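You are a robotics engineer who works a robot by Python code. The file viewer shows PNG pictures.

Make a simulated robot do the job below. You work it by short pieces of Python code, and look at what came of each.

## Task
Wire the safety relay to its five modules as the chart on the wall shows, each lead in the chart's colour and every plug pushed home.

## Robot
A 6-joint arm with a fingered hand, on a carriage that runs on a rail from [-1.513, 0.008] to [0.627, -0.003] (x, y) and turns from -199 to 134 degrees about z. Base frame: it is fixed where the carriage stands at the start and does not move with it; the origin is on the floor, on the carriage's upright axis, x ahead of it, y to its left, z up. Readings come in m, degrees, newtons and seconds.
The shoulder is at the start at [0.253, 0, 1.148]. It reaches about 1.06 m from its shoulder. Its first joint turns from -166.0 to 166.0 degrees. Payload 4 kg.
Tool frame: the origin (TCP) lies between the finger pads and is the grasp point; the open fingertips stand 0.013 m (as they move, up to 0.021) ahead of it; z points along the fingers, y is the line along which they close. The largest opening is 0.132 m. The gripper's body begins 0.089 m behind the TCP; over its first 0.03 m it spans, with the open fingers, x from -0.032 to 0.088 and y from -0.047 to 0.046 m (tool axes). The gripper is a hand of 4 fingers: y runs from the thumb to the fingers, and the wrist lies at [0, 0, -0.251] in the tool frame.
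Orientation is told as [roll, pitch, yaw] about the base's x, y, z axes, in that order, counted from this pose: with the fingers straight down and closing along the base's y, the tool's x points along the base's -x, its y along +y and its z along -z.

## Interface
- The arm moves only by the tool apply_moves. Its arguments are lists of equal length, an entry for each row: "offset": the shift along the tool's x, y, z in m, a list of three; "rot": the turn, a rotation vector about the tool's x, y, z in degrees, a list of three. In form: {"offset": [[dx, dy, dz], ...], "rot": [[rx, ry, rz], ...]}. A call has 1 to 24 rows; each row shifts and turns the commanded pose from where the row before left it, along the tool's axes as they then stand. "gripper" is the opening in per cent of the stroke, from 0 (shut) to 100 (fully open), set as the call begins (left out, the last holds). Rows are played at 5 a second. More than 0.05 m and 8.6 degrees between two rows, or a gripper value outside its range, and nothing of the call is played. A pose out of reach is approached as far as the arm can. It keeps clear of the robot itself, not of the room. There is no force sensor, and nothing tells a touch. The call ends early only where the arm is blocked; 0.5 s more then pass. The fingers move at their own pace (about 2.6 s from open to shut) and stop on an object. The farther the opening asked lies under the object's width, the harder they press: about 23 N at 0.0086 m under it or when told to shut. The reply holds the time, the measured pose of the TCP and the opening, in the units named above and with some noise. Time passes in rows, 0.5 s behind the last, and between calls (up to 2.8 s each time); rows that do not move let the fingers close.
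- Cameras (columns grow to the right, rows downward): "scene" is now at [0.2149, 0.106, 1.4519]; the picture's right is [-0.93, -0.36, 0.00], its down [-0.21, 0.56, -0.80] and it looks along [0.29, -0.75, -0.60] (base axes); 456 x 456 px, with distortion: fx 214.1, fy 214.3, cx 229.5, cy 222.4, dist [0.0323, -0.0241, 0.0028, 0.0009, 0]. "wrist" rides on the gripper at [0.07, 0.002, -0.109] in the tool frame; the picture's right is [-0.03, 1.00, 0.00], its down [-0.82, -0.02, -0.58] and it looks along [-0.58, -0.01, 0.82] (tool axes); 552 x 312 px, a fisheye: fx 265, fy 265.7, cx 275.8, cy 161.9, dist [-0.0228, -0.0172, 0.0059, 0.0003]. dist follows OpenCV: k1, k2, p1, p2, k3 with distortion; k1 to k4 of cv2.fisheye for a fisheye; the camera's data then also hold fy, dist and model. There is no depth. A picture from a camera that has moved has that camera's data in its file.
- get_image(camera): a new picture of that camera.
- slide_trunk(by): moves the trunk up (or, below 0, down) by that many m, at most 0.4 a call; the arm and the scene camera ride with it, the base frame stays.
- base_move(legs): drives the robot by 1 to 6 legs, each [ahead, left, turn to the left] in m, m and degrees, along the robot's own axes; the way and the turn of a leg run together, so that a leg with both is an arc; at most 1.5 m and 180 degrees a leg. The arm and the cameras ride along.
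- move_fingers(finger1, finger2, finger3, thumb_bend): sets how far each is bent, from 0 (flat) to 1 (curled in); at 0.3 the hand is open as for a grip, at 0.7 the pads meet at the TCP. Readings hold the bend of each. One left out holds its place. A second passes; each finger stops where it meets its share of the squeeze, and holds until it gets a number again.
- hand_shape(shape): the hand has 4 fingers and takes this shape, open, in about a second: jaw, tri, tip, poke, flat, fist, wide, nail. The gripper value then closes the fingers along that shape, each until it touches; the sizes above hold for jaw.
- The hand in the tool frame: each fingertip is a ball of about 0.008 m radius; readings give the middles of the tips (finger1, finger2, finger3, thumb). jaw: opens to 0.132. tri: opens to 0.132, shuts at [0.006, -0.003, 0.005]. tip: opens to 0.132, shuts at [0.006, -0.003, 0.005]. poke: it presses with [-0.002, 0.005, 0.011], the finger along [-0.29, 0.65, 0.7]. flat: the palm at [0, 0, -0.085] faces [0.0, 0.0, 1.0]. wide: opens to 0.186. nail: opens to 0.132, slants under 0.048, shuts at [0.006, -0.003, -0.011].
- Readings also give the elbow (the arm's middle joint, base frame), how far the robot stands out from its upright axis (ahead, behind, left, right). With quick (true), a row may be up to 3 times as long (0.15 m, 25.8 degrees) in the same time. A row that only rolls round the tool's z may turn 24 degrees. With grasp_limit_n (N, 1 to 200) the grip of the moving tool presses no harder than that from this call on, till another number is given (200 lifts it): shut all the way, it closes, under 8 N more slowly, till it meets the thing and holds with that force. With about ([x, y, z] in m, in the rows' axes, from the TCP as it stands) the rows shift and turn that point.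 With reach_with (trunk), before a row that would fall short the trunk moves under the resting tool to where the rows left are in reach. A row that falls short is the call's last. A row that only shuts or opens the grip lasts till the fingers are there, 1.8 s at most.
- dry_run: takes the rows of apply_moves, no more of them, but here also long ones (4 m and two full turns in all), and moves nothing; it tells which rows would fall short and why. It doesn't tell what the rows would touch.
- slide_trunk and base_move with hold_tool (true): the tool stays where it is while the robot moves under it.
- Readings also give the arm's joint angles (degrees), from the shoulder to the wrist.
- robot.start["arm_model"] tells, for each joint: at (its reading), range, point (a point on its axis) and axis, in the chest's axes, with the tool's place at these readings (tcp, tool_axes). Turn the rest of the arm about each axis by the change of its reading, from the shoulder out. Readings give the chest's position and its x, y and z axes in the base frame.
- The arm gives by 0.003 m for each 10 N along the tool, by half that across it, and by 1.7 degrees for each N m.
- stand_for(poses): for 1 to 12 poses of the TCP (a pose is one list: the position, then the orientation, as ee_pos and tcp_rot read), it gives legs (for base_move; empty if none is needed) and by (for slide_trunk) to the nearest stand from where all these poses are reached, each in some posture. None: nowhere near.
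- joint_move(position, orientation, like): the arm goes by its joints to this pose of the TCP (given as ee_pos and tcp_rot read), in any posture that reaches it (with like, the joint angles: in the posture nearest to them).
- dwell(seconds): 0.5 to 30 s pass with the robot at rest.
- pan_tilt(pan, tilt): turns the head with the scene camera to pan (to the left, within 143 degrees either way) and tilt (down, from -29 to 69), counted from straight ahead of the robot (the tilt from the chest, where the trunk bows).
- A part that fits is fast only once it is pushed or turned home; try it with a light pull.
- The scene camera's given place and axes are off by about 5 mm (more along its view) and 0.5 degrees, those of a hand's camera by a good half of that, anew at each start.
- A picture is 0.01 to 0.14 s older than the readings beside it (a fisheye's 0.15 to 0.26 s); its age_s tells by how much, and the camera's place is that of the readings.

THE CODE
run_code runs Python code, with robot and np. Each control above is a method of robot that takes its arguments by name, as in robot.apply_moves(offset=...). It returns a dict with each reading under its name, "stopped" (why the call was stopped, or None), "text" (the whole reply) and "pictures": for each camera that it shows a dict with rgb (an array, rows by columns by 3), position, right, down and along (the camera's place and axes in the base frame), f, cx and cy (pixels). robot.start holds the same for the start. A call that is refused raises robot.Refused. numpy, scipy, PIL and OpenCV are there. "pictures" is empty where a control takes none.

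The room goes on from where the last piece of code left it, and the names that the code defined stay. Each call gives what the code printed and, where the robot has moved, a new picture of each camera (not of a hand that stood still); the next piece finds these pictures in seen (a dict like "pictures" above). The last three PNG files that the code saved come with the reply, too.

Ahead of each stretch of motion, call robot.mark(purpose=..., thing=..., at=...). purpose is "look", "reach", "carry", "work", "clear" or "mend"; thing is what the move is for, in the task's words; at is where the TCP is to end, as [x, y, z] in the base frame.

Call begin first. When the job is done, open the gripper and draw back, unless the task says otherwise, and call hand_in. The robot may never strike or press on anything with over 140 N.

Request:
begin()

```text
The code runs in /workdir/runs/start0.
time: 0.0
ee_pos: [0.0595, -0.4049, 1.1243]
tcp_rot: [0.1, 0.0, 0.0]
grip_width: 0.1319
shape: jaw
bend: [0.3, 0.3, 0.3, 0.3]
fingertips: [[0.0177, 0.0741, 0.0054], [-0.0181, 0.074, 0.0052], [-0.0182, -0.0743, 0.0049], [0.0181, -0.0743, 0.0052]]
joint angles: [115.5, 10.7, 0.0, 114.1, 0.0, 55.2, 154.5]
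elbow: [0.2011, -0.1062, 1.5578]
trunk travel left (down, up): [-0.463, 0.165]
robot x, y, heading: [0.0012, -0.0029, -0.1]
stands out: [0.858, 1.744, 0.238, 0.489]
chest position: [0.2529, -0.0006, 1.1472]
chest axes: [[1.0, 0.0, 0.0], [0.0, 1.0, 0.0], [0.0, 0.0, 1.0]]
head pan, tilt: [-69.1, 36.7]
at 0 s; pictures: scene, wrist
```

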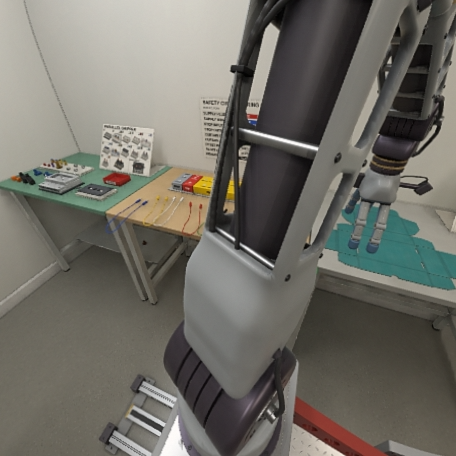

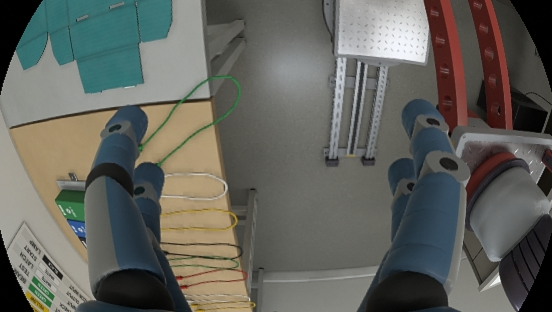

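```python
import numpy as np, cv2, json
from PIL import Image
for k,v in robot.start.items():
    if k!='pictures': print(k, v)
for k,v in robot.start['pictures'].items():
    print(k,{a:b for a,b in v.items() if a!='rgb'})
print([m for m in dir(robot) if not m.startswith('_')])
def up(p,name,s=3,box=None):
    im=Image.fromarray(p['rgb'] if isinstance(p,dict) else p)
    if box: im=im.crop(box)
    im=im.resize((int(im.width*s),int(im.height*s)),Image.LANCZOS); im.save(name)
up(robot.start['pictures']['scene'],'a.png',5,(80,80,300,280))
up(robot.start['pictures']['wrist'],'b.png',3)
```

```text
stopped None
text time: 0.0
ee_pos: [0.0595, -0.4049, 1.1243]
tcp_rot: [0.1, 0.0, 0.0]
grip_width: 0.1319
shape: jaw
bend: [0.3, 0.3, 0.3, 0.3]
fingertips: [[0.0177, 0.0741, 0.0054], [-0.0181, 0.074, 0.0052], [-0.0182, -0.0743, 0.0049], [0.0181, -0.0743, 0.0052]]
joint angles: [115.5, 10.7, 0.0, 114.1, 0.0, 55.2, 154.5]
elbow: [0.2011, -0.1062, 1.5578]
trunk travel left (down, up): [-0.463, 0.165]
robot x, y, heading: [0.0012, -0.0029, -0.1]
stands out: [0.858, 1.744, 0.238, 0.489]
chest position: [0.2529, -0.0006, 1.1472]
chest axes: [[1.0, 0.0, 0.0], [0.0, 1.0, 0.0], [0.0, 0.0, 1.0]]
head pan, tilt: [-69.1, 36.7]
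time 0.0
ee_pos [0.0595, -0.4049, 1.1243]
tcp_rot [0.1, 0.0, 0.0]
grip_width 0.1319
shape jaw
bend [0.3, 0.3, 0.3, 0.3]
fingertips [[0.0177, 0.0741, 0.0054], [-0.0181, 0.074, 0.0052], [-0.0182, -0.0743, 0.0049], [0.0181, -0.0743, 0.0052]]
joint angles [115.5, 10.7, 0.0, 114.1, 0.0, 55.2, 154.5]
elbow [0.2011, -0.1062, 1.5578]
trunk travel left (down, up) [-0.463, 0.165]
robot x, y, heading [0.0012, -0.0029, -0.1]
stands out [0.858, 1.744, 0.238, 0.489]
chest position [0.2529, -0.0006, 1.1472]
chest axes [[1.0, 0.0, 0.0], [0.0, 1.0, 0.0], [0.0, 0.0, 1.0]]
head pan, tilt [-69.1, 36.7]
arm_model {'at': [115.47, 10.66, 0.0, 114.14, 0.01, 55.2, 154.52], 'range': [[-164.0, 164.0], [-84.0, 118.0], [0.0, 0.0], [2.0, 147.0], [-164.0, 164.0], [-115.0, 115.0], [-172.0, 172.0]], 'point': [[0.0, 0.0, -0.1625], [0.0, 0.0, 0.0], [-0.0101, -0.0212, 0.125], [-0.0507, -0.1063, 0.4093], [-0.103, -0.2162, 0.3735], [-0.1933, -0.4057, 0.2276], [-0.1933, -0.4057, 0.1576]], 'axis': [[0.0, 0.0, -1.0], [0.9028, -0.4301, 0.0], [0.0, 0.0, 0.0], [0.9028, -0.4301, 0.0], [-0.3531, -0.7413, -0.5707], [0.9028, -0.4301, 0.0001], [0.0001, 0.0, -1.0]], 'slides': [False, False, False, False, False, False, False], 'tcp': [-0.1932, -0.4057, -0.0238], 'tool_axes': [[-1.0, 0.0, -0.0001], [0.0, 1.0, 0.0], [0.0001, 0.0, -1.0]]}
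scene {'position': array([0.2149, 0.106 , 1.4519]), 'right': array([-0.9344, -0.3562,  0.    ]), 'down': array([-0.2129,  0.5585, -0.8017]), 'along': array([ 0.2856, -0.7491, -0.5977]), 'f': 214.1, 'cx': 229.5, 'cy': 222.4, 'fy': 214.3, 'dist': array([ 0.0323, -0.0241,  0.0028,  0.0009,  0.    ]), 'model': 'radial', 'age_s': 0.037}
wrist {'position': array([-0.0085, -0.404 ,  1.2325]), 'right': array([0.0241, 0.9997, 0.0012]), 'down': array([ 0.8157, -0.0203,  0.5781]), 'along': array([ 0.578 , -0.0129, -0.816 ]), 'f': 265.0, 'cx': 275.8, 'cy': 161.9, 'fy': 265.7, 'dist': array([-0.0228, -0.0172,  0.0059,  0.0003]), 'model': 'fisheye', 'age_s': 0.248}
['Refused', 'start']
at 0 s; pictures: a.png, b.png
```

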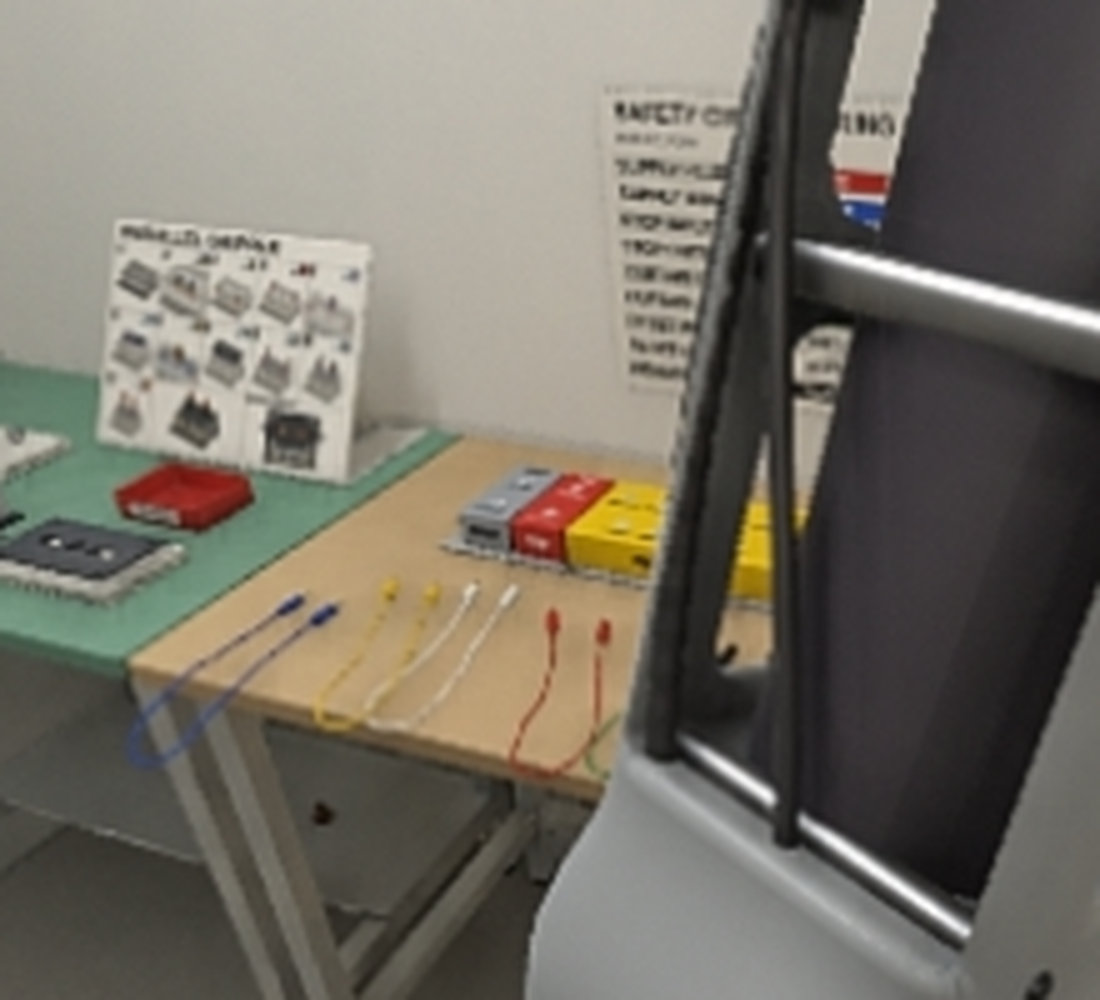

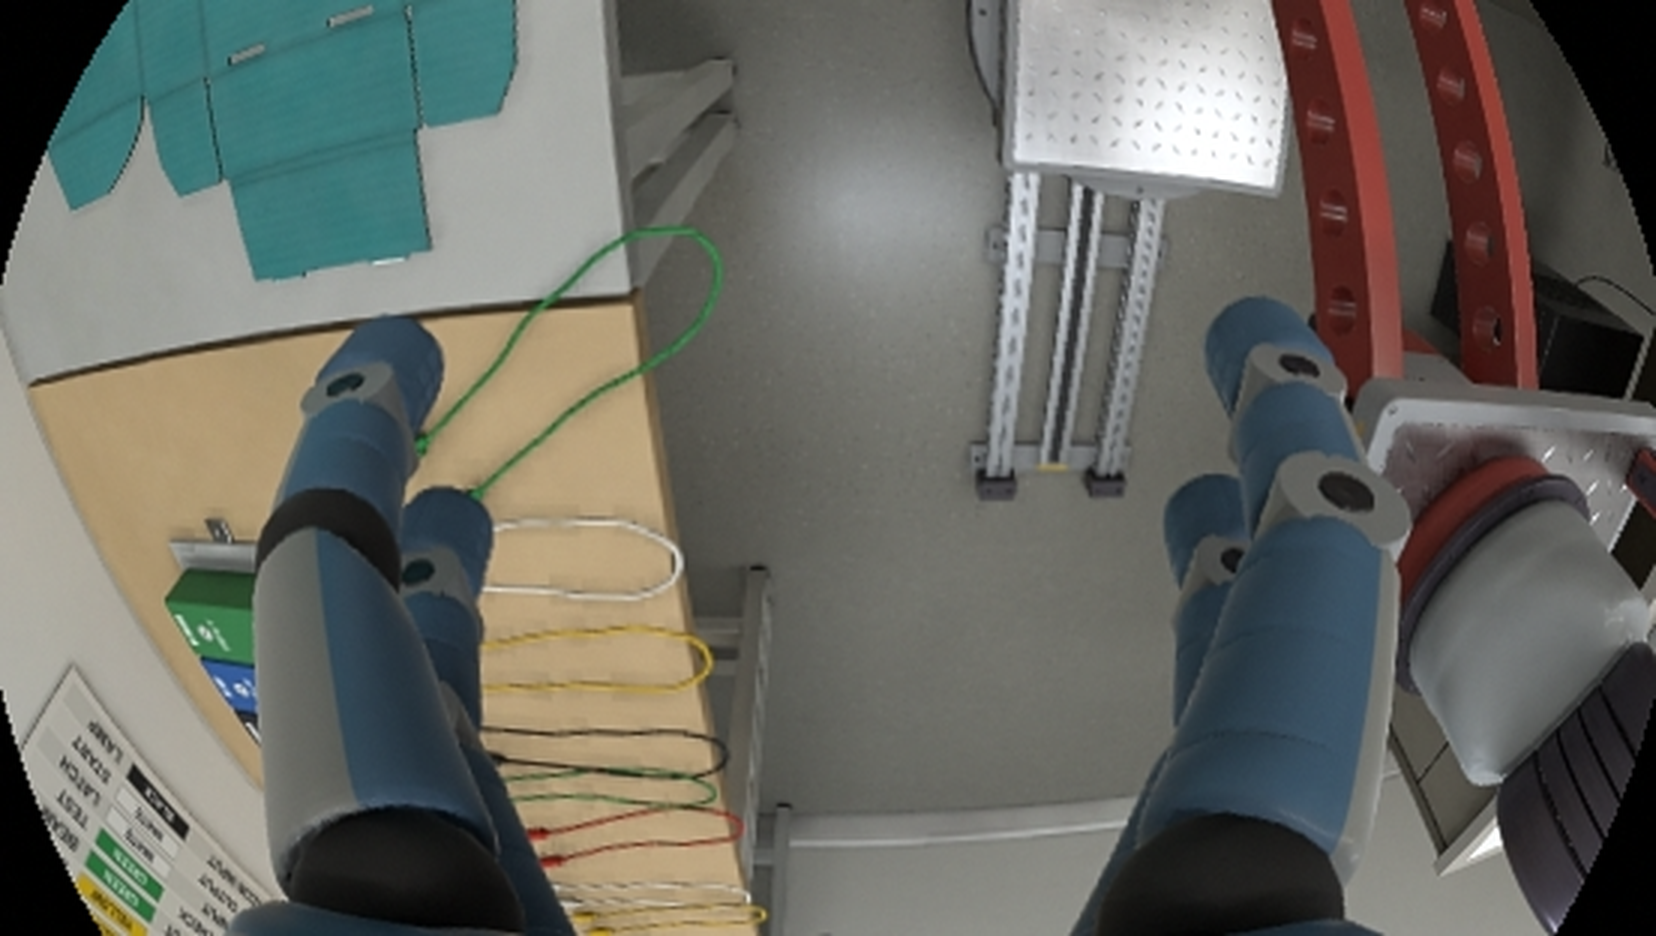

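```python
from scipy.spatial.transform import Rotation as Rot
def ray(p,uv):
    uv=np.array(uv,float).reshape(-1,1,2)
    K=np.array([[p['f'],0,p['cx']],[0,p['fy'],p['cy']],[0,0,1]])
    if p['model']=='fisheye':
        x=(uv[:,0,0]-p['cx'])/p['f']; y=(uv[:,0,1]-p['cy'])/p['fy']
        td=np.hypot(x,y); t=td.copy(); k=p['dist']
        for i in range(20):
            t=td/(1+k[0]*t**2+k[1]*t**4+k[2]*t**6+k[3]*t**8)
        s=np.sin(t)/np.maximum(td,1e-9)
        d=np.stack([x*s,y*s,np.cos(t)],1)
    else:
        n=cv2.undistortPoints(uv,K,np.array(p['dist']))[:,0]
        d=np.c_[n,np.ones(len(n))]; d/=np.linalg.norm(d,axis=1)[:,None]
    R=np.stack([p['right'],p['down'],p['along']],1)
    return d@R.T
def proj(p,P):
    P=np.array(P,float).reshape(-1,3)
    R=np.stack([p['right'],p['down'],p['along']],1)
    c=(P-p['position'])@R
    k=p['dist']
    if p['model']=='fisheye':
        r=np.hypot(c[:,0],c[:,1]); t=np.arctan2(r,c[:,2])
        td=t*(1+k[0]*t**2+k[1]*t**4+k[2]*t**6+k[3]*t**8)
        x=c[:,0]/np.maximum(r,1e-12)*td; y=c[:,1]/np.maximum(r,1e-12)*td
    else:
        a=c[:,0]/c[:,2]; b=c[:,1]/c[:,2]; r2=a*a+b*b
        g=1+k[0]*r2+k[1]*r2**2+k[4]*r2**3
        x=a*g+2*k[2]*a*b+k[3]*(r2+2*a*a); y=b*g+k[2]*(r2+2*b*b)+2*k[3]*a*b
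    return np.stack([x*p['f']+p['cx'],y*p['fy']+p['cy']],1)
def onz(p,uv,z):
    d=ray(p,uv); t=(z-p['position'][2])/d[:,2]
    return p['position']+d*t[:,None]
def tri(obs):
    A=np.zeros((3,3)); b=np.zeros(3)
    for p,uv in obs:
        d=ray(p,uv)[0]; M=np.eye(3)-np.outer(d,d); A+=M; b+=M@p['position']
    X=np.linalg.solve(A,b)
    return X,[np.round(proj(p,X)[0]-uv,1) for p,uv in obs]
np.set_printoptions(precision=4,suppress=True,linewidth=150)
S0=robot.start['pictures']['scene']; W0=robot.start['pictures']['wrist']
print(tri([(S0,(80+553/5-.5,80+622/5-.5)),(W0,(550/3-.5,860/3-.5))]))
print(tri([(S0,(80+603/5-.5,80+632/5-.5)),(W0,(538/3-.5,835/3-.5))]))
print(tri([(S0,(80+433/5-.5,80+595/5-.5)),(W0,(585/3-.5,918/3-.5))]))
for z in (0.75,0.8,0.85):
    print(z,onz(S0,[(80+130/5,80+660/5),(80+462/5,80+435/5),(80+445/5,80+543/5)],z), onz(W0,[(635/3,305/3),(30/3,385/3),(170/3,545/3),(690/3,620/3)],z))
```

```text
(array([ 0.7579, -0.7289,  0.8476]), [array([0. , 0.2]), array([-0.2,  0.3])])
(array([ 0.6943, -0.722 ,  0.8521]), [array([0. , 0.4]), array([-0.4,  0.6])])
(array([ 0.9068, -0.7282,  0.8518]), [array([-0. , -0.1]), array([ 0.1, -0.1])])
0.75 [[ 1.2605 -0.6135  0.75  ]
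 [ 1.2742 -1.3291  0.75  ]
 [ 1.0831 -0.9913  0.75  ]] [[ 0.1836 -0.5357  0.75  ]
 [ 0.1746 -1.2932  0.75  ]
 [ 0.3948 -1.1345  0.75  ]
 [ 0.4722 -0.5338  0.75  ]]
0.8 [[ 1.186  -0.5623  0.8   ]
 [ 1.1987 -1.2269  0.8   ]
 [ 1.0212 -0.9131  0.8   ]] [[ 0.1637 -0.5221  0.8   ]
 [ 0.1556 -1.201   0.8   ]
 [ 0.353  -1.0588  0.8   ]
 [ 0.4224 -0.5204  0.8   ]]
0.85 [[ 1.1115 -0.511   0.85  ]
 [ 1.1232 -1.1246  0.85  ]
 [ 0.9594 -0.835   0.85  ]] [[ 0.1438 -0.5084  0.85  ]
 [ 0.1367 -1.1089  0.85  ]
 [ 0.3112 -0.9831  0.85  ]
 [ 0.3726 -0.5069  0.85  ]]
at 0 s; pictures: none, as the robot has not moved
```

```python
poses=[[0.35,-0.95,0.93,0,0,-90],[0.93,-0.93,0.93,0,0,-90],[0.25,-0.7,0.86,0,0,-90],[1.02,-0.72,0.86,0,0,-90]]
r=robot.stand_for(poses=poses); print(r['text'] if isinstance(r,dict) else r)
```

```text
legs: [[0.45, -0.0023, 0.0], [0.0, 0.0, -60.0]]
by: -0.1
at 0 s; pictures: scene, wrist
```

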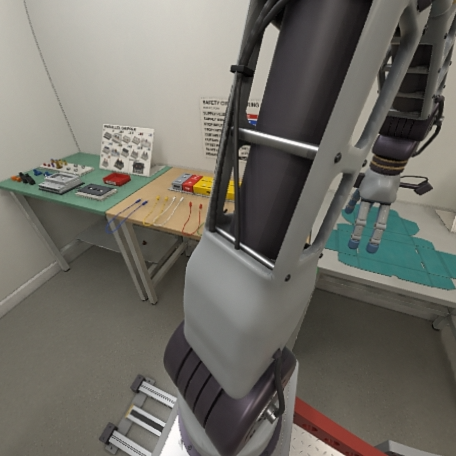

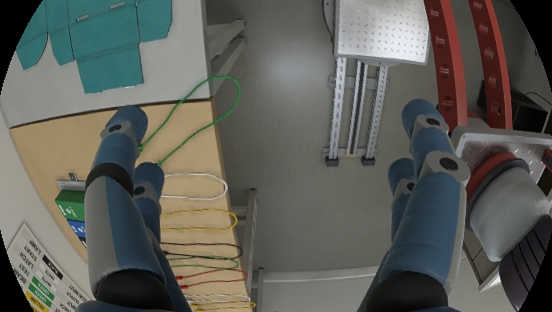

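```python
robot.mark(purpose="reach",thing="the bench with the safety relay and the leads",at=[0.2,-0.06,1.124])
r=robot.base_move(legs=[[0.6,-0.003,0.0],[0,0,-90]]); print(r['text'])
robot.mark(purpose="look",thing="the chart and the modules",at=list(r['ee_pos']))
r=robot.pan_tilt(pan=-5,tilt=38); print(r['text'])
```

```text
time: 7.1
ee_pos: [0.1862, -0.0586, 1.1246]
tcp_rot: [0.0, -0.1, -90.5]
grip_width: 0.1319
shape: jaw
bend: [0.3, 0.3, 0.3, 0.3]
fingertips: [[0.0177, 0.0741, 0.0054], [-0.0181, 0.074, 0.0052], [-0.0182, -0.0743, 0.0049], [0.0181, -0.0743, 0.0052]]
joint angles: [115.5, 10.7, 0.0, 114.1, 0.1, 55.2, 154.5]
elbow: [0.4876, -0.205, 1.5584]
trunk travel left (down, up): [-0.463, 0.165]
robot x, y, heading: [0.5897, -0.0037, -90.2]
stands out: [0.354, 0.3, 0.264, 2.337]
chest position: [0.5914, -0.2562, 1.1485]
chest axes: [[-0.0094, -1.0, 0.0], [1.0, -0.0094, 0.0], [0.0, 0.0, 1.0]]
head pan, tilt: [-69.1, 36.7]
time: 8.9
ee_pos: [0.1863, -0.0589, 1.1247]
tcp_rot: [0.0, 0.0, -90.5]
grip_width: 0.1319
shape: jaw
bend: [0.3, 0.3, 0.3, 0.3]
fingertips: [[0.0177, 0.0741, 0.0054], [-0.0181, 0.074, 0.0052], [-0.0182, -0.0743, 0.0049], [0.0181, -0.0743, 0.0052]]
joint angles: [115.5, 10.7, 0.0, 114.1, 0.0, 55.2, 154.5]
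elbow: [0.4876, -0.205, 1.5584]
trunk travel left (down, up): [-0.463, 0.165]
robot x, y, heading: [0.5897, -0.0037, -90.2]
stands out: [0.354, 0.3, 0.264, 2.337]
chest position: [0.5916, -0.2562, 1.1485]
chest axes: [[-0.0087, -1.0, 0.0], [1.0, -0.0087, 0.0], [0.0, 0.0, 1.0]]
head pan, tilt: [-5.1, 38.0]
at 9 s; pictures: scene, wrist
```

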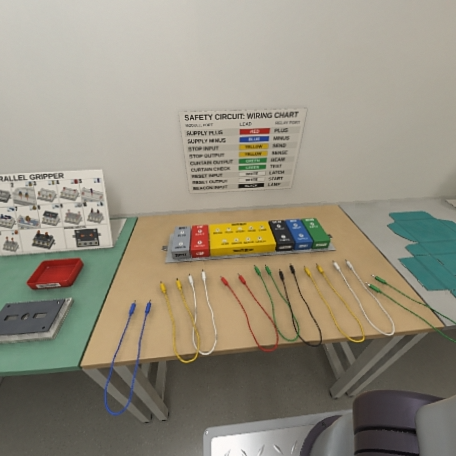

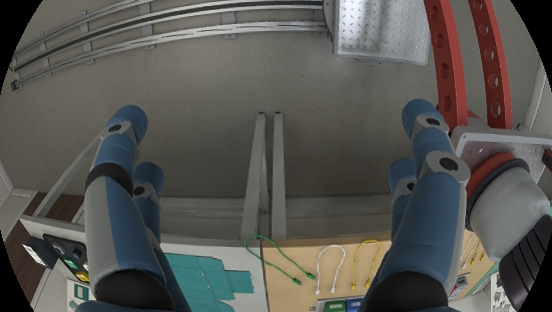

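```python
def grab(cam,n=1):
    ps=[]
    for i in range(n):
        r=robot.get_image(camera=cam)
        ps.append(r['pictures'][cam] if 'pictures' in r else r)
    p=dict(ps[-1]); p['rgb']=np.mean([q['rgb'].astype(float) for q in ps],0).round().astype(np.uint8)
    for k in ('position','right','down','along'): p[k]=np.mean([q[k] for q in ps],0)
    return p
S1=grab('scene',8)
up(S1,'a.png',8,(170,100,320,200))
up(S1,'b.png',8,(155,205,345,275))
up(S1,'c.png',4.5,(90,210,456,425))
print({a:b for a,b in S1.items() if a!='rgb'})
```

```text
{'position': array([ 0.7731, -0.2762,  1.4499]), 'right': array([-0.9953,  0.0969,  0.    ]), 'down': array([ 0.0596,  0.6123, -0.7884]), 'along': array([-0.0764, -0.7847, -0.6152]), 'f': 214.1, 'cx': 229.5, 'cy': 222.4, 'fy': 214.3, 'dist': array([ 0.0323, -0.0241,  0.0028,  0.0009,  0.    ]), 'model': 'radial', 'age_s': 0.033}
at 9 s; pictures: a.png, b.png, c.png
```

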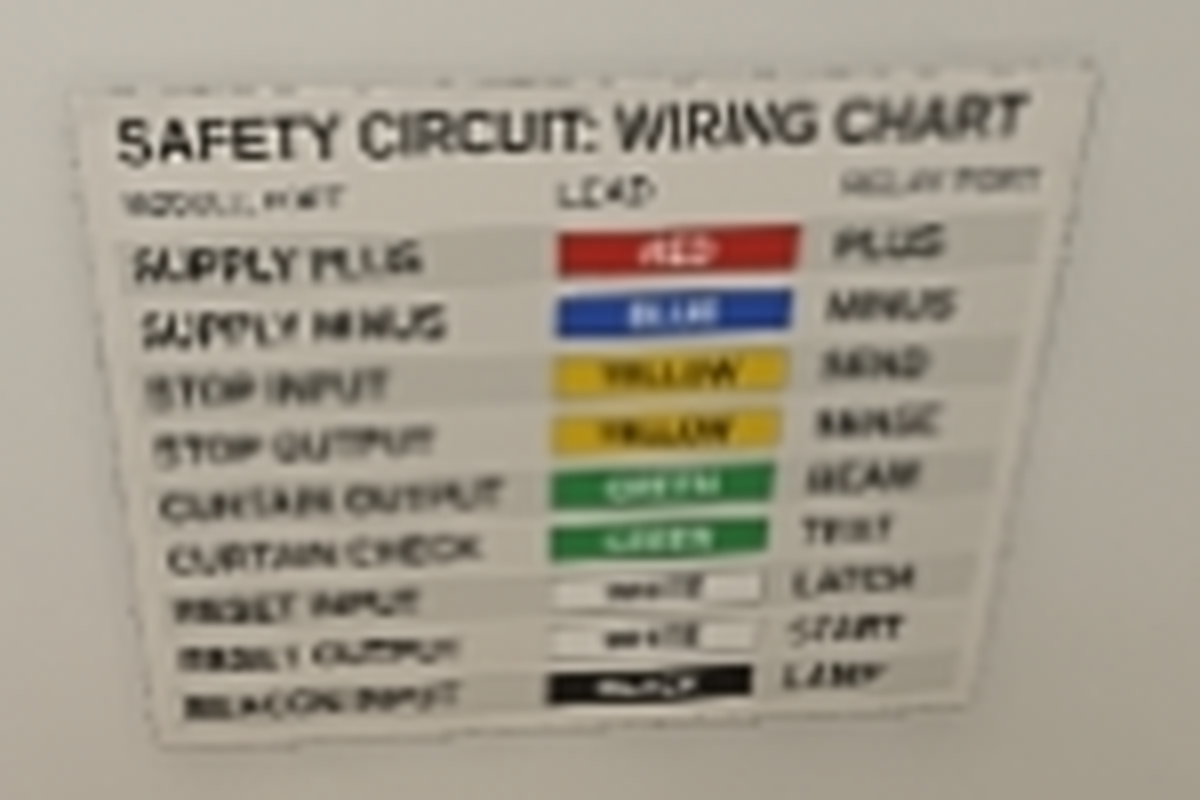

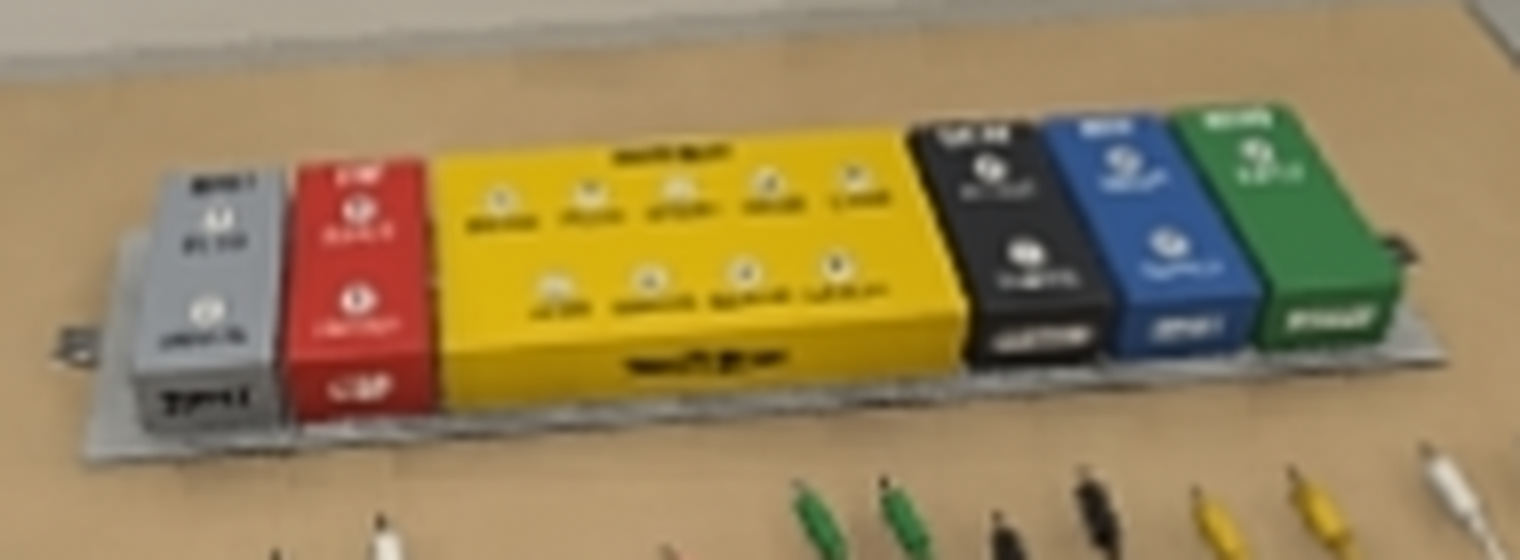

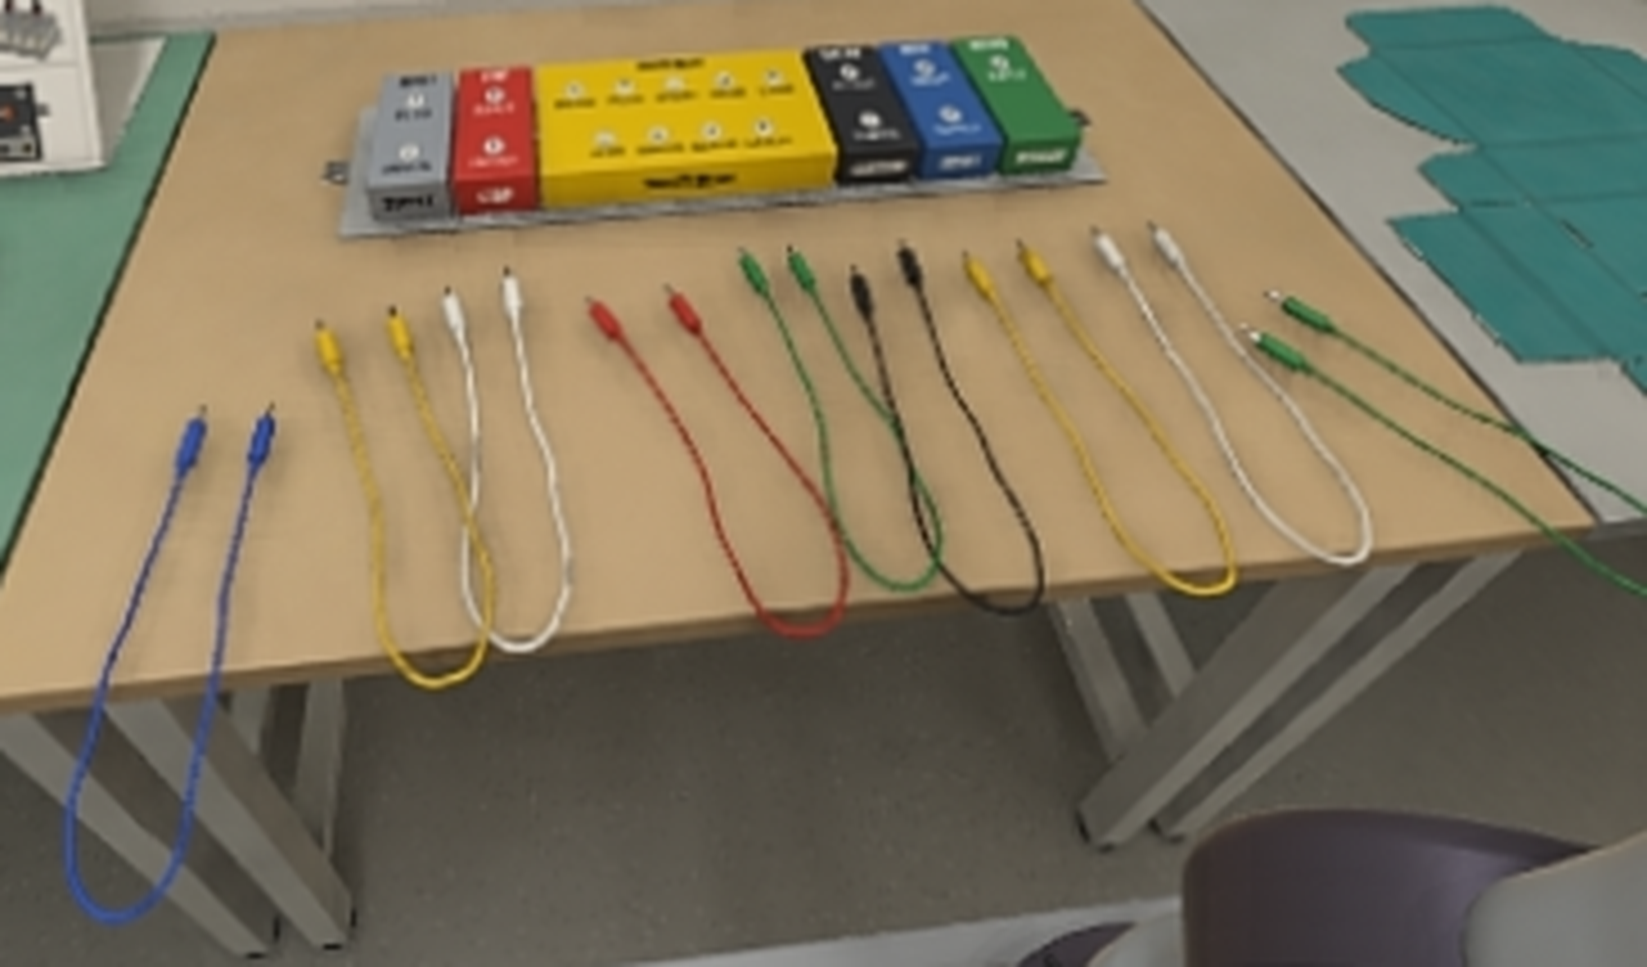

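```python
def c2(u,v): return (90+u/4.5-.5,210+v/4.5-.5)
def b2(u,v): return (155+u/8-.5,205+v/8-.5)
print(tri([(S0,(80+553/5-.5,80+622/5-.5)),(W0,(550/3-.5,860/3-.5)),(S1,c2(604,319))]))
print(tri([(S0,(80+603/5-.5,80+632/5-.5)),(W0,(538/3-.5,835/3-.5)),(S1,c2(685,311))]))
print(tri([(S0,(80+433/5-.5,80+595/5-.5)),(W0,(585/3-.5,918/3-.5)),(S1,c2(400,333))]))
print('corner',tri([(W0,(635/3-.5,305/3-.5)),(S1,c2(1592,521))]))
print('beacon sock',tri([(W0,(206/3-.5,632/3-.5)),(S1,b2(1256,153))]))
print('reset sock',tri([(W0,(226/3-.5,687/3-.5)),(S1,b2(1123,161))]))
print('supply',tri([(S0,(80+532/5-.5,80+482/5-.5)),(S1,b2(217,218))]))
pl={'blueL':((203,406),(183,475)),'blueR':((271,403),(256,470)),'y1L':((319,322),(334,376)),'y1R':((392,308),(404,358)),'w1L':((447,288),(459,338)),'w1R':((506,268),(515,318)),
'redL':((587,298),(620,340)),'redR':((668,286),(699,333)),'g1L':((742,249),(764,296)),'g1R':((790,247),(811,293)),'kL':((854,266),(867,318)),'kR':((903,241),(915,290)),
'y2L':((966,254),(990,300)),'y2R':((1020,241),(1047,286)),'w2L':((1094,229),(1121,273)),'w2R':((1151,224),(1180,268)),'g2L':((1243,327),(1310,369)),'g2R':((1268,292),(1335,331))}
PL0={}
for k,(a,b) in pl.items():
    A,B=onz(S1,[c2(*a),c2(*b)],0.853); d=A-B; PL0[k]=(A,B)
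    print(k,A,B,round(np.linalg.norm(d),4),round(np.degrees(np.arctan2(d[1],d[0])),1))
so={'supB':(217,218),'supF':(206,313),'stopB':(359,210),'stopF':(357,299),'rB1':(500,200),'rB2':(590,194),'rB3':(680,189),'rB4':(768,184),'rB5':(853,177),'rF1':(555,288),'rF2':(651,281),'rF3':(745,273),'rF4':(838,266),'curB':(989,168),'curF':(1025,253),'resB':(1123,161),'resF':(1168,243),'beaB':(1256,153)}
for k,v in so.items(): print(k,onz(S1,[b2(*v)],0.89)[0])
```

```text
(array([ 0.751 , -0.7246,  0.8521]), [array([0.7, 0.2]), array([0.2, 0.6]), array([-0.6,  0.3])])
(array([ 0.6902, -0.7205,  0.8556]), [array([0.6, 0.2]), array([-0.5,  0.9]), array([-0.4,  1. ])])
(array([ 0.9004, -0.725 ,  0.8552]), [array([ 0.5, -0.1]), array([0.3, 0.1]), array([-0.6,  0.3])])
corner (array([ 0.1447, -0.5146,  0.8477]), [array([-2.8,  0.7]), array([1.1, 1.8])])
beacon sock (array([ 0.3672, -0.939 ,  0.8955]), [array([-0.7,  0.4]), array([-0. ,  0.6])])
reset sock (array([ 0.4331, -0.9504,  0.8952]), [array([ 1.4, -0.8]), array([ 0.1, -1.2])])
supply (array([ 0.8999, -0.9413,  0.8958]), [array([ 0., -0.]), array([-0.,  0.])])
blueL [ 1.0277 -0.6817  0.853 ] [ 1.028  -0.6324  0.853 ] 0.0492 -90.4
blueR [ 0.9819 -0.6791  0.853 ] [ 0.982 -0.631  0.853] 0.0482 -90.1
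y1L [ 0.9598 -0.7437  0.853 ] [ 0.942  -0.6961  0.853 ] 0.0508 -69.5
y1R [ 0.9072 -0.7509  0.853 ] [ 0.8943 -0.7059  0.853 ] 0.0468 -74.0
w1L [ 0.867  -0.7656  0.853 ] [ 0.8558 -0.7189  0.853 ] 0.0479 -76.5
w1R [ 0.8219 -0.7806  0.853 ] [ 0.815  -0.7325  0.853 ] 0.0486 -81.8
redL [ 0.7604 -0.7455  0.853 ] [ 0.7387 -0.7056  0.853 ] 0.0454 -61.5
redR [ 0.6975 -0.7508  0.853 ] [ 0.6803 -0.7061  0.853 ] 0.0479 -69.0
g1L [ 0.6337 -0.7817  0.853 ] [ 0.6258 -0.7345  0.853 ] 0.0479 -80.5
g1R [ 0.595  -0.7801  0.853 ] [ 0.5895 -0.7339  0.853 ] 0.0465 -83.2
kL [ 0.5494 -0.7565  0.853 ] [ 0.5536 -0.7076  0.853 ] 0.0491 -94.9
kR [ 0.5029 -0.7779  0.853 ] [ 0.5096 -0.7295  0.853 ] 0.0489 -97.8
y2L [ 0.4576 -0.7603  0.853 ] [ 0.4563 -0.7153  0.853 ] 0.045 -88.3
y2R [ 0.4094 -0.7695  0.853 ] [ 0.4077 -0.7242  0.853 ] 0.0453 -87.8
w2L [ 0.3444 -0.7765  0.853 ] [ 0.3451 -0.7312  0.853 ] 0.0452 -91.0
w2R [ 0.2956 -0.7776  0.853 ] [ 0.2971 -0.7319  0.853 ] 0.0457 -91.8
g2L [ 0.2812 -0.6754  0.853 ] [ 0.2554 -0.6376  0.853 ] 0.0458 -55.7
g2R [ 0.2433 -0.7039  0.853 ] [ 0.2164 -0.6661  0.853 ] 0.0465 -54.6
supB [ 0.9011 -0.9485  0.89  ]
supF [ 0.9008 -0.8794  0.89  ]
stopB [ 0.8302 -0.9476  0.89  ]
stopF [ 0.8302 -0.8819  0.89  ]
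rB1 [ 0.7588 -0.9485  0.89  ]
rB2 [ 0.7128 -0.9488  0.89  ]
rB3 [ 0.6664 -0.9484  0.89  ]
rB4 [ 0.6207 -0.948   0.89  ]
rB5 [ 0.576  -0.9495  0.89  ]
rF1 [ 0.736  -0.8803  0.89  ]
rF2 [ 0.6896 -0.8808  0.89  ]
rF3 [ 0.6436 -0.8821  0.89  ]
rF4 [ 0.5978 -0.8828  0.89  ]
curB [ 0.504  -0.9501  0.89  ]
curF [ 0.5048 -0.8835  0.89  ]
resB [ 0.4329 -0.9492  0.89  ]
resF [ 0.4328 -0.8842  0.89  ]
beaB [ 0.3615 -0.9493  0.89  ]
at 9 s; pictures: none, as the robot has not moved
```

```python
up(S0,'a.png',7,(330,110,456,270))
W1=seen['wrist']
up(W0,'b.png',5,(370,80,520,312))
AM=robot.start['arm_model']
JI=[0,1,3,4,5,6]
def fk(q,allpts=False):
    # q: 7 readings -> pose in chest axes
    R=np.eye(3); t=np.zeros(3); pts=[]
    for i in JI:
        ax=np.array(AM['axis'][i]); ax/=np.linalg.norm(ax); p=np.array(AM['point'][i])
        pts.append(R@p+t)
        Ri=Rot.from_rotvec(ax*np.radians(q[i]-AM['at'][i])).as_matrix()
        t=R@(p-Ri@p)+t; R=R@Ri
    P=R@np.array(AM['tcp'])+t; M=R@np.array(AM['tool_axes']).T
    return (P,M,pts) if allpts else (P,M)
R0=np.diag([-1.,1,-1])
def rpy2R(r): return Rot.from_euler('xyz',r,degrees=True).as_matrix()@R0
def R2rpy(M): return Rot.from_matrix(M@R0.T).as_euler('xyz',degrees=True)
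print(r.keys())
CP=np.array(r['chest position']); CA=np.array(r['chest axes']).T
P,M=fk(r['joint angles']); print(CP+CA@P,R2rpy(CA@M))
```

```text
dict_keys(['stopped', 'text', 'time', 'ee_pos', 'tcp_rot', 'grip_width', 'shape', 'bend', 'fingertips', 'joint angles', 'elbow', 'trunk travel left (down, up)', 'robot x, y, heading', 'stands out', 'chest position', 'chest axes', 'head pan, tilt', 'pictures'])
[ 0.1874 -0.0591  1.1246] [  0.0035   0.0017 -90.5028]
at 9 s; pictures: a.png, b.png
```

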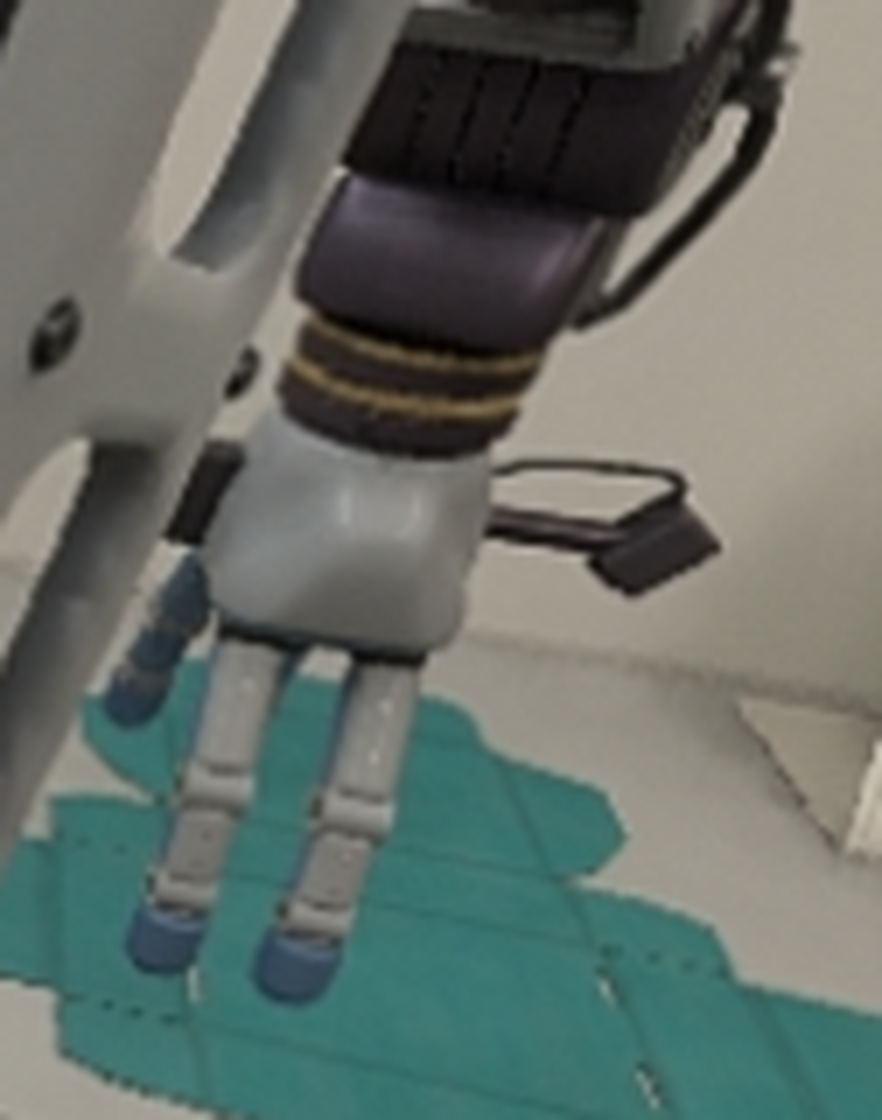

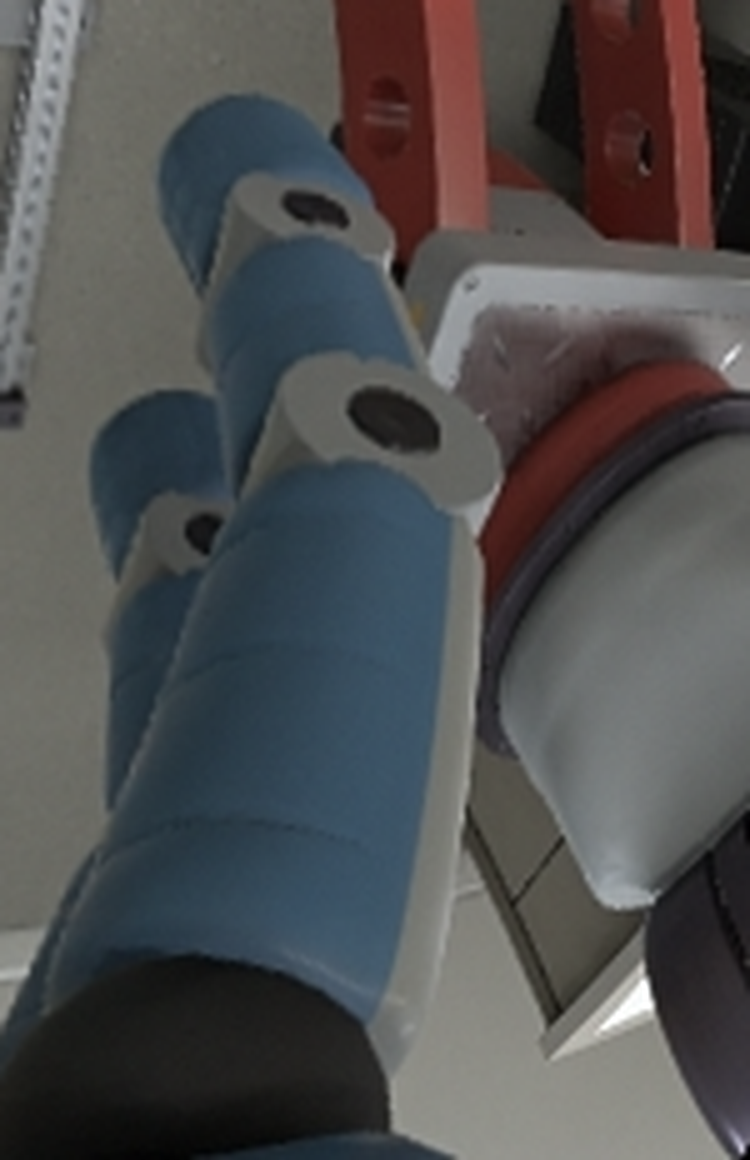

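```python
from scipy.optimize import least_squares
from scipy.spatial.transform import Slerp
RNG=np.array(AM['range'])
LOG=[]; PICS=[]
ST={'r':r}
def meas(r): return np.array(r['ee_pos']),rpy2R(r['tcp_rot'])
ST['P'],ST['M']=meas(r)
def ik(P,M,q0,cp=None,ca=None):
    cp=np.array(ST['r']['chest position']) if cp is None else cp
    ca=np.array(ST['r']['chest axes']).T if ca is None else ca
    Pc=ca.T@(P-cp); Mc=ca.T@M
    def f(x):
        q=np.zeros(7); q[JI]=x; p,m=fk(q)
        return np.r_[(p-Pc)*5,Rot.from_matrix(m@Mc.T).as_rotvec()]
    x0=np.clip(np.array(q0)[JI],RNG[JI,0]+.01,RNG[JI,1]-.01)
    s=least_squares(f,x0,bounds=(RNG[JI,0],RNG[JI,1]),x_scale=50)
    q=np.zeros(7); q[JI]=s.x
    return q,np.linalg.norm(s.fun)
def frame(z,x):
    z=np.array(z,float); z/=np.linalg.norm(z); x=np.array(x,float); x-=z*(x@z); x/=np.linalg.norm(x)
    return np.stack([x,np.cross(z,x),z],1)
def Rz(a): return Rot.from_euler('z',a,degrees=True).as_matrix()
def Rx(a): return Rot.from_euler('x',a,degrees=True).as_matrix()
def Ry(a): return Rot.from_euler('y',a,degrees=True).as_matrix()
def hand(tilt,az=0,camtop=True):
    # fingers tilted from straight down toward -y by tilt, then turned about z by az; camera on the upper (far) or lower (near) side
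    t=np.radians(tilt); z=[0,-np.sin(t),-np.cos(t)]; x=np.array([0,-np.cos(t),np.sin(t)])
    return Rz(az)@frame(z,x if camtop else -x)
def seg(P0,M0,P1,M1,dl=0.04,da=8.0,n=None):
    rv=Rot.from_matrix(M0.T@M1).as_rotvec()
    if n is None: n=max(1,int(np.ceil(max(np.linalg.norm(P1-P0)/dl,np.degrees(np.linalg.norm(rv))/da)-1e-9)))
    return [(P0+(P1-P0)*i/n,M0@Rot.from_rotvec(rv*i/n).as_matrix()) for i in range(1,n+1)]
def path(wps,dl=0.04,da=8.0,start=None):
    P,M=start if start else (ST['P'],ST['M']); out=[]
    for w in wps:
        P1=np.array(w[0],float); M1=M if w[1] is None else w[1]
        out+=seg(P,M,P1,M1,w[2] if len(w)>2 else dl,da); P,M=P1,M1
    return out
def rows(ps,start=None):
    P,M=start if start else (ST['P'],ST['M']); o=[];ro=[]
    for P1,M1 in ps:
        o.append((M.T@(P1-P)).tolist()); ro.append(np.degrees(Rot.from_matrix(M.T@M1).as_rotvec()).tolist()); P,M=P1,M1
    return o,ro
def check(ps,q=None,verbose=True):
    q=np.array(ST['r']['joint angles']) if q is None else q; Q=[];E=[]
    for P,M in ps:
        q,e=ik(P,M,q); Q.append(q);E.append(e)
    Q=np.array(Q)
    if verbose:
        for (P,M),q,e in zip(ps,Q,E): print(P.round(3),q[JI].round(0),'' if e<1e-3 else 'ERR %.3f'%e)
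    return Q,max(E)
def note(r):
    ST['r']=r; P,M=meas(r)
    print('t',r['time'],'pos',P,'err mm',((P-ST['P'])*1000).round(1),'deg',np.degrees(Rot.from_matrix(M@ST['M'].T).as_rotvec()).round(2),'w',r['grip_width'],'q',r['joint angles'],'stopped',r['stopped'])
def play(ps,**kw):
    for i in range(0,len(ps),24):
        ch=ps[i:i+24]; o,ro=rows(ch)
        r=robot.apply_moves(offset=o,rot=ro,**kw); kw.pop('gripper',None)
        ST['P'],ST['M']=ch[-1]; LOG.append(r['text']); note(r)
        if r['stopped']:
            print(r['text']); ST['P'],ST['M']=meas(r); break
    return r
def snap(name,n=3):
    p=grab('wrist',n); p['name']=name; p['P'],p['M']=meas(ST['r']); p['tips']=np.array(ST['r']['fingertips']); PICS.append(p); return p
ps=path([([0.30,-0.55,1.10],hand(15,-100)),([0.44,-0.88,0.985],hand(35,0))])
check(ps)
CAMT=np.array([0.07,0.002,-0.109]); print(ps[-1][0]+ps[-1][1]@CAMT)
```

```text
[ 0.195 -0.097  1.123] [111.   8. 119.  -1.  53. 153.] 
[ 0.204 -0.134  1.121] [106.   5. 123.  -1.  50. 152.] 
[ 0.213 -0.172  1.119] [101.   2. 126.  -2.  49. 152.] 
[ 0.221 -0.21   1.117] [ 95.  -0. 129.  -4.  47. 153.] 
[ 0.23  -0.248  1.115] [ 88.  -2. 132.  -5.  46. 154.] 
[ 0.239 -0.286  1.113] [ 81.  -3. 133.  -7.  44. 156.] 
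[ 0.248 -0.323  1.111] [ 74.  -4. 134.  -9.  44. 159.] 
[ 0.256 -0.361  1.11 ] [ 67.  -4. 135. -11.  43. 161.] 
[ 0.265 -0.399  1.108] [ 60.  -3. 135. -13.  42. 163.] 
[ 0.274 -0.437  1.106] [ 53.  -2. 134. -15.  42. 166.] 
[ 0.283 -0.474  1.104] [ 47.   0. 132. -17.  42. 167.] 
[ 0.291 -0.512  1.102] [ 41.   2. 130. -18.  42. 168.] 
[ 0.3  -0.55  1.1 ] [ 36.   5. 128. -20.  42. 168.] 
[ 0.311 -0.575  1.091] [ 33.   6. 128. -22.  38. 165.] 
[ 0.322 -0.601  1.082] [ 30.   7. 129. -23.  34. 163.] 
[ 0.332 -0.626  1.073] [ 28.   8. 129. -25.  29. 160.] 
[ 0.343 -0.652  1.065] [ 26.  10. 129. -27.  25. 157.] 
[ 0.354 -0.677  1.056] [ 24.  12. 129. -29.  21. 154.] 
[ 0.365 -0.702  1.047] [ 22.  14. 129. -31.  17. 151.] 
[ 0.375 -0.728  1.038] [ 21.  16. 128. -33.  12. 146.] 
[ 0.386 -0.753  1.029] [ 20.  19. 127. -32.   8. 140.] 
[ 0.397 -0.778  1.02 ] [ 19.  21. 125. -25.   5. 127.] 
[ 0.408 -0.804  1.012] [ 18.  24. 123.  18.   2.  77.] 
[ 0.418 -0.829  1.003] [ 18.  27. 120.  82.   4.   7.] 
[ 0.429 -0.855  0.994] [ 17.  30. 117.  93.   7. -11.] 
[ 0.44  -0.88   0.985] [ 17.  33. 114.  93.  10. -17.] 
[ 0.438  -0.8748  1.1144]
at 9 s; pictures: none, as the robot has not moved
```

```python
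def jmove(P,M,qseed):
    q,e=ik(np.array(P),M,qseed); print('ik',q.round(0),e)
    r=robot.joint_move(position=list(map(float,P)),orientation=R2rpy(M).tolist(),like=q.tolist())
    ST['P'],ST['M']=np.array(P,float),M; LOG.append(r['text']); note(r); return r
P=[0.45,-0.87,0.975]; M=hand(0,0,False)
robot.mark(purpose="look",thing="the socket labels of the modules",at=P)
r=jmove(P,M,[15,30,0,90,0,50,-105]); print(r['text'])
p=snap('look1')
def show(p,name,s=3,box=None,rot=False):
    im=Image.fromarray(p['rgb'])
    if box: im=im.crop(box)
    im=im.resize((int(im.width*s),int(im.height*s)),Image.LANCZOS)
    if rot: im=im.rotate(180)
    im.save(name)
show(p,'a.png',3,rot=True)
```

```text
ik [  12.   42.    0.   87.    0.   50. -103.] 2.6985939415736048e-14
t 15.0 pos [ 0.4511 -0.8707  0.9744] err mm [ 1.1 -0.7 -0.6] deg [ 0.2 -0.2 -0.2] w 0.1319 q [12.5, 42.3, 0.0, 87.1, 0.2, 50.8, -102.9] stopped None
time: 15.0
ee_pos: [0.4511, -0.8707, 0.9744]
tcp_rot: [0.2, 0.2, -90.2]
grip_width: 0.1319
shape: jaw
bend: [0.3, 0.3, 0.3, 0.3]
fingertips: [[0.0177, 0.0741, 0.0054], [-0.0181, 0.074, 0.0052], [-0.0182, -0.0743, 0.0049], [0.0181, -0.0743, 0.0052]]
joint angles: [12.5, 42.3, 0.0, 87.1, 0.2, 50.8, -102.9]
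elbow: [0.5156, -0.5624, 1.4345]
trunk travel left (down, up): [-0.463, 0.165]
robot x, y, heading: [0.5897, -0.0037, -90.2]
stands out: [0.925, 0.3, 0.264, 2.337]
chest position: [0.5916, -0.2562, 1.1485]
chest axes: [[-0.0087, -1.0, 0.0], [1.0, -0.0087, 0.0], [0.0, 0.0, 1.0]]
head pan, tilt: [-5.1, 38.0]
at 15 s; pictures: scene, wrist, a.png
```

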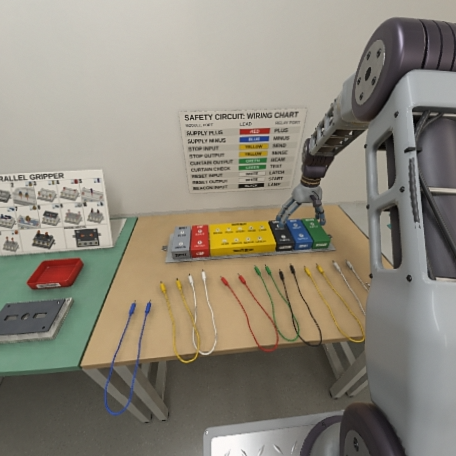

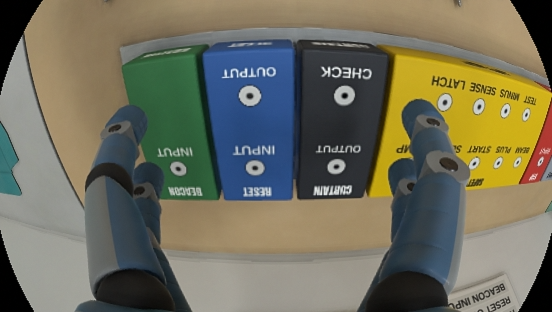

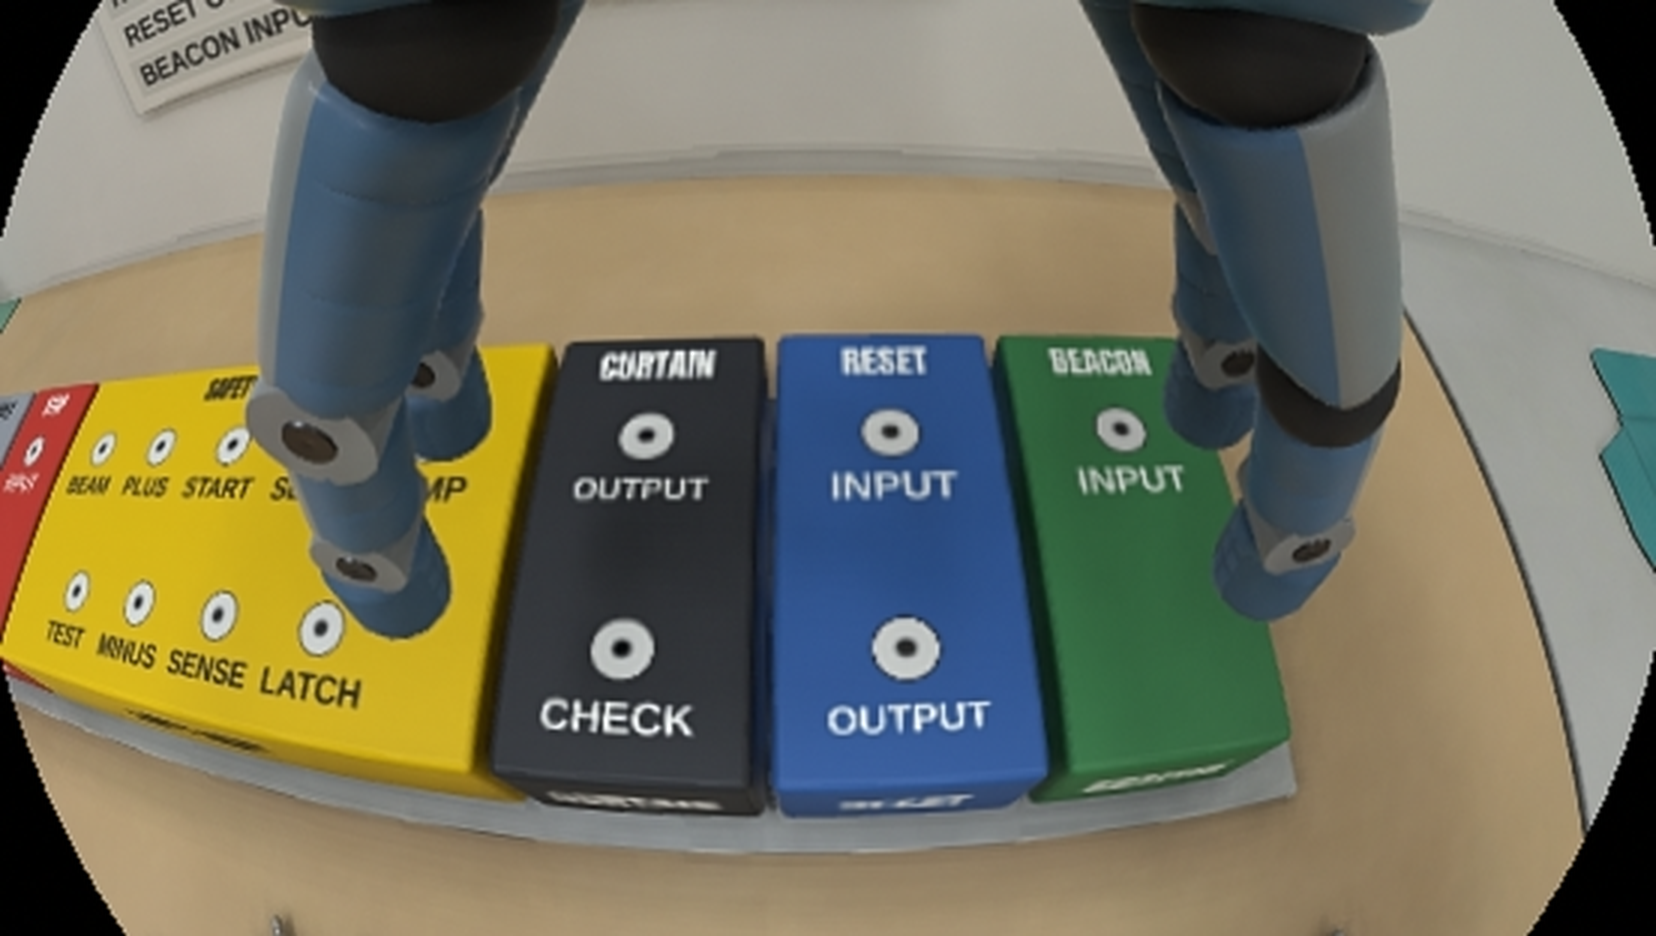

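```python
robot.mark(purpose="look",thing="the socket labels of the relay, stop and supply modules",at=[0.80,-0.85,0.975])
r=play(path([([0.65,-0.86,0.975],None)])); p=snap('look2'); show(p,'a.png',3,rot=True)
r=play(path([([0.83,-0.85,0.975],None)])); p=snap('look3'); show(p,'b.png',3,rot=True)
```

```text
t 17.4 pos [ 0.6516 -0.8607  0.9757] err mm [ 1.6 -0.7  0.7] deg [ 0.2 -0.1  0.2] w 0.1319 q [-6.1, 39.5, 0.0, 92.5, 0.2, 48.1, -84.8] stopped None
t 18.9 pos [ 0.8294 -0.85    0.9762] err mm [-0.6  0.   1.2] deg [0.2 0.  0.2] w 0.1319 q [-22.4, 43.3, 0.0, 85.0, 0.0, 51.9, -68.3] stopped None
at 19 s; pictures: scene, wrist, a.png, b.png
```

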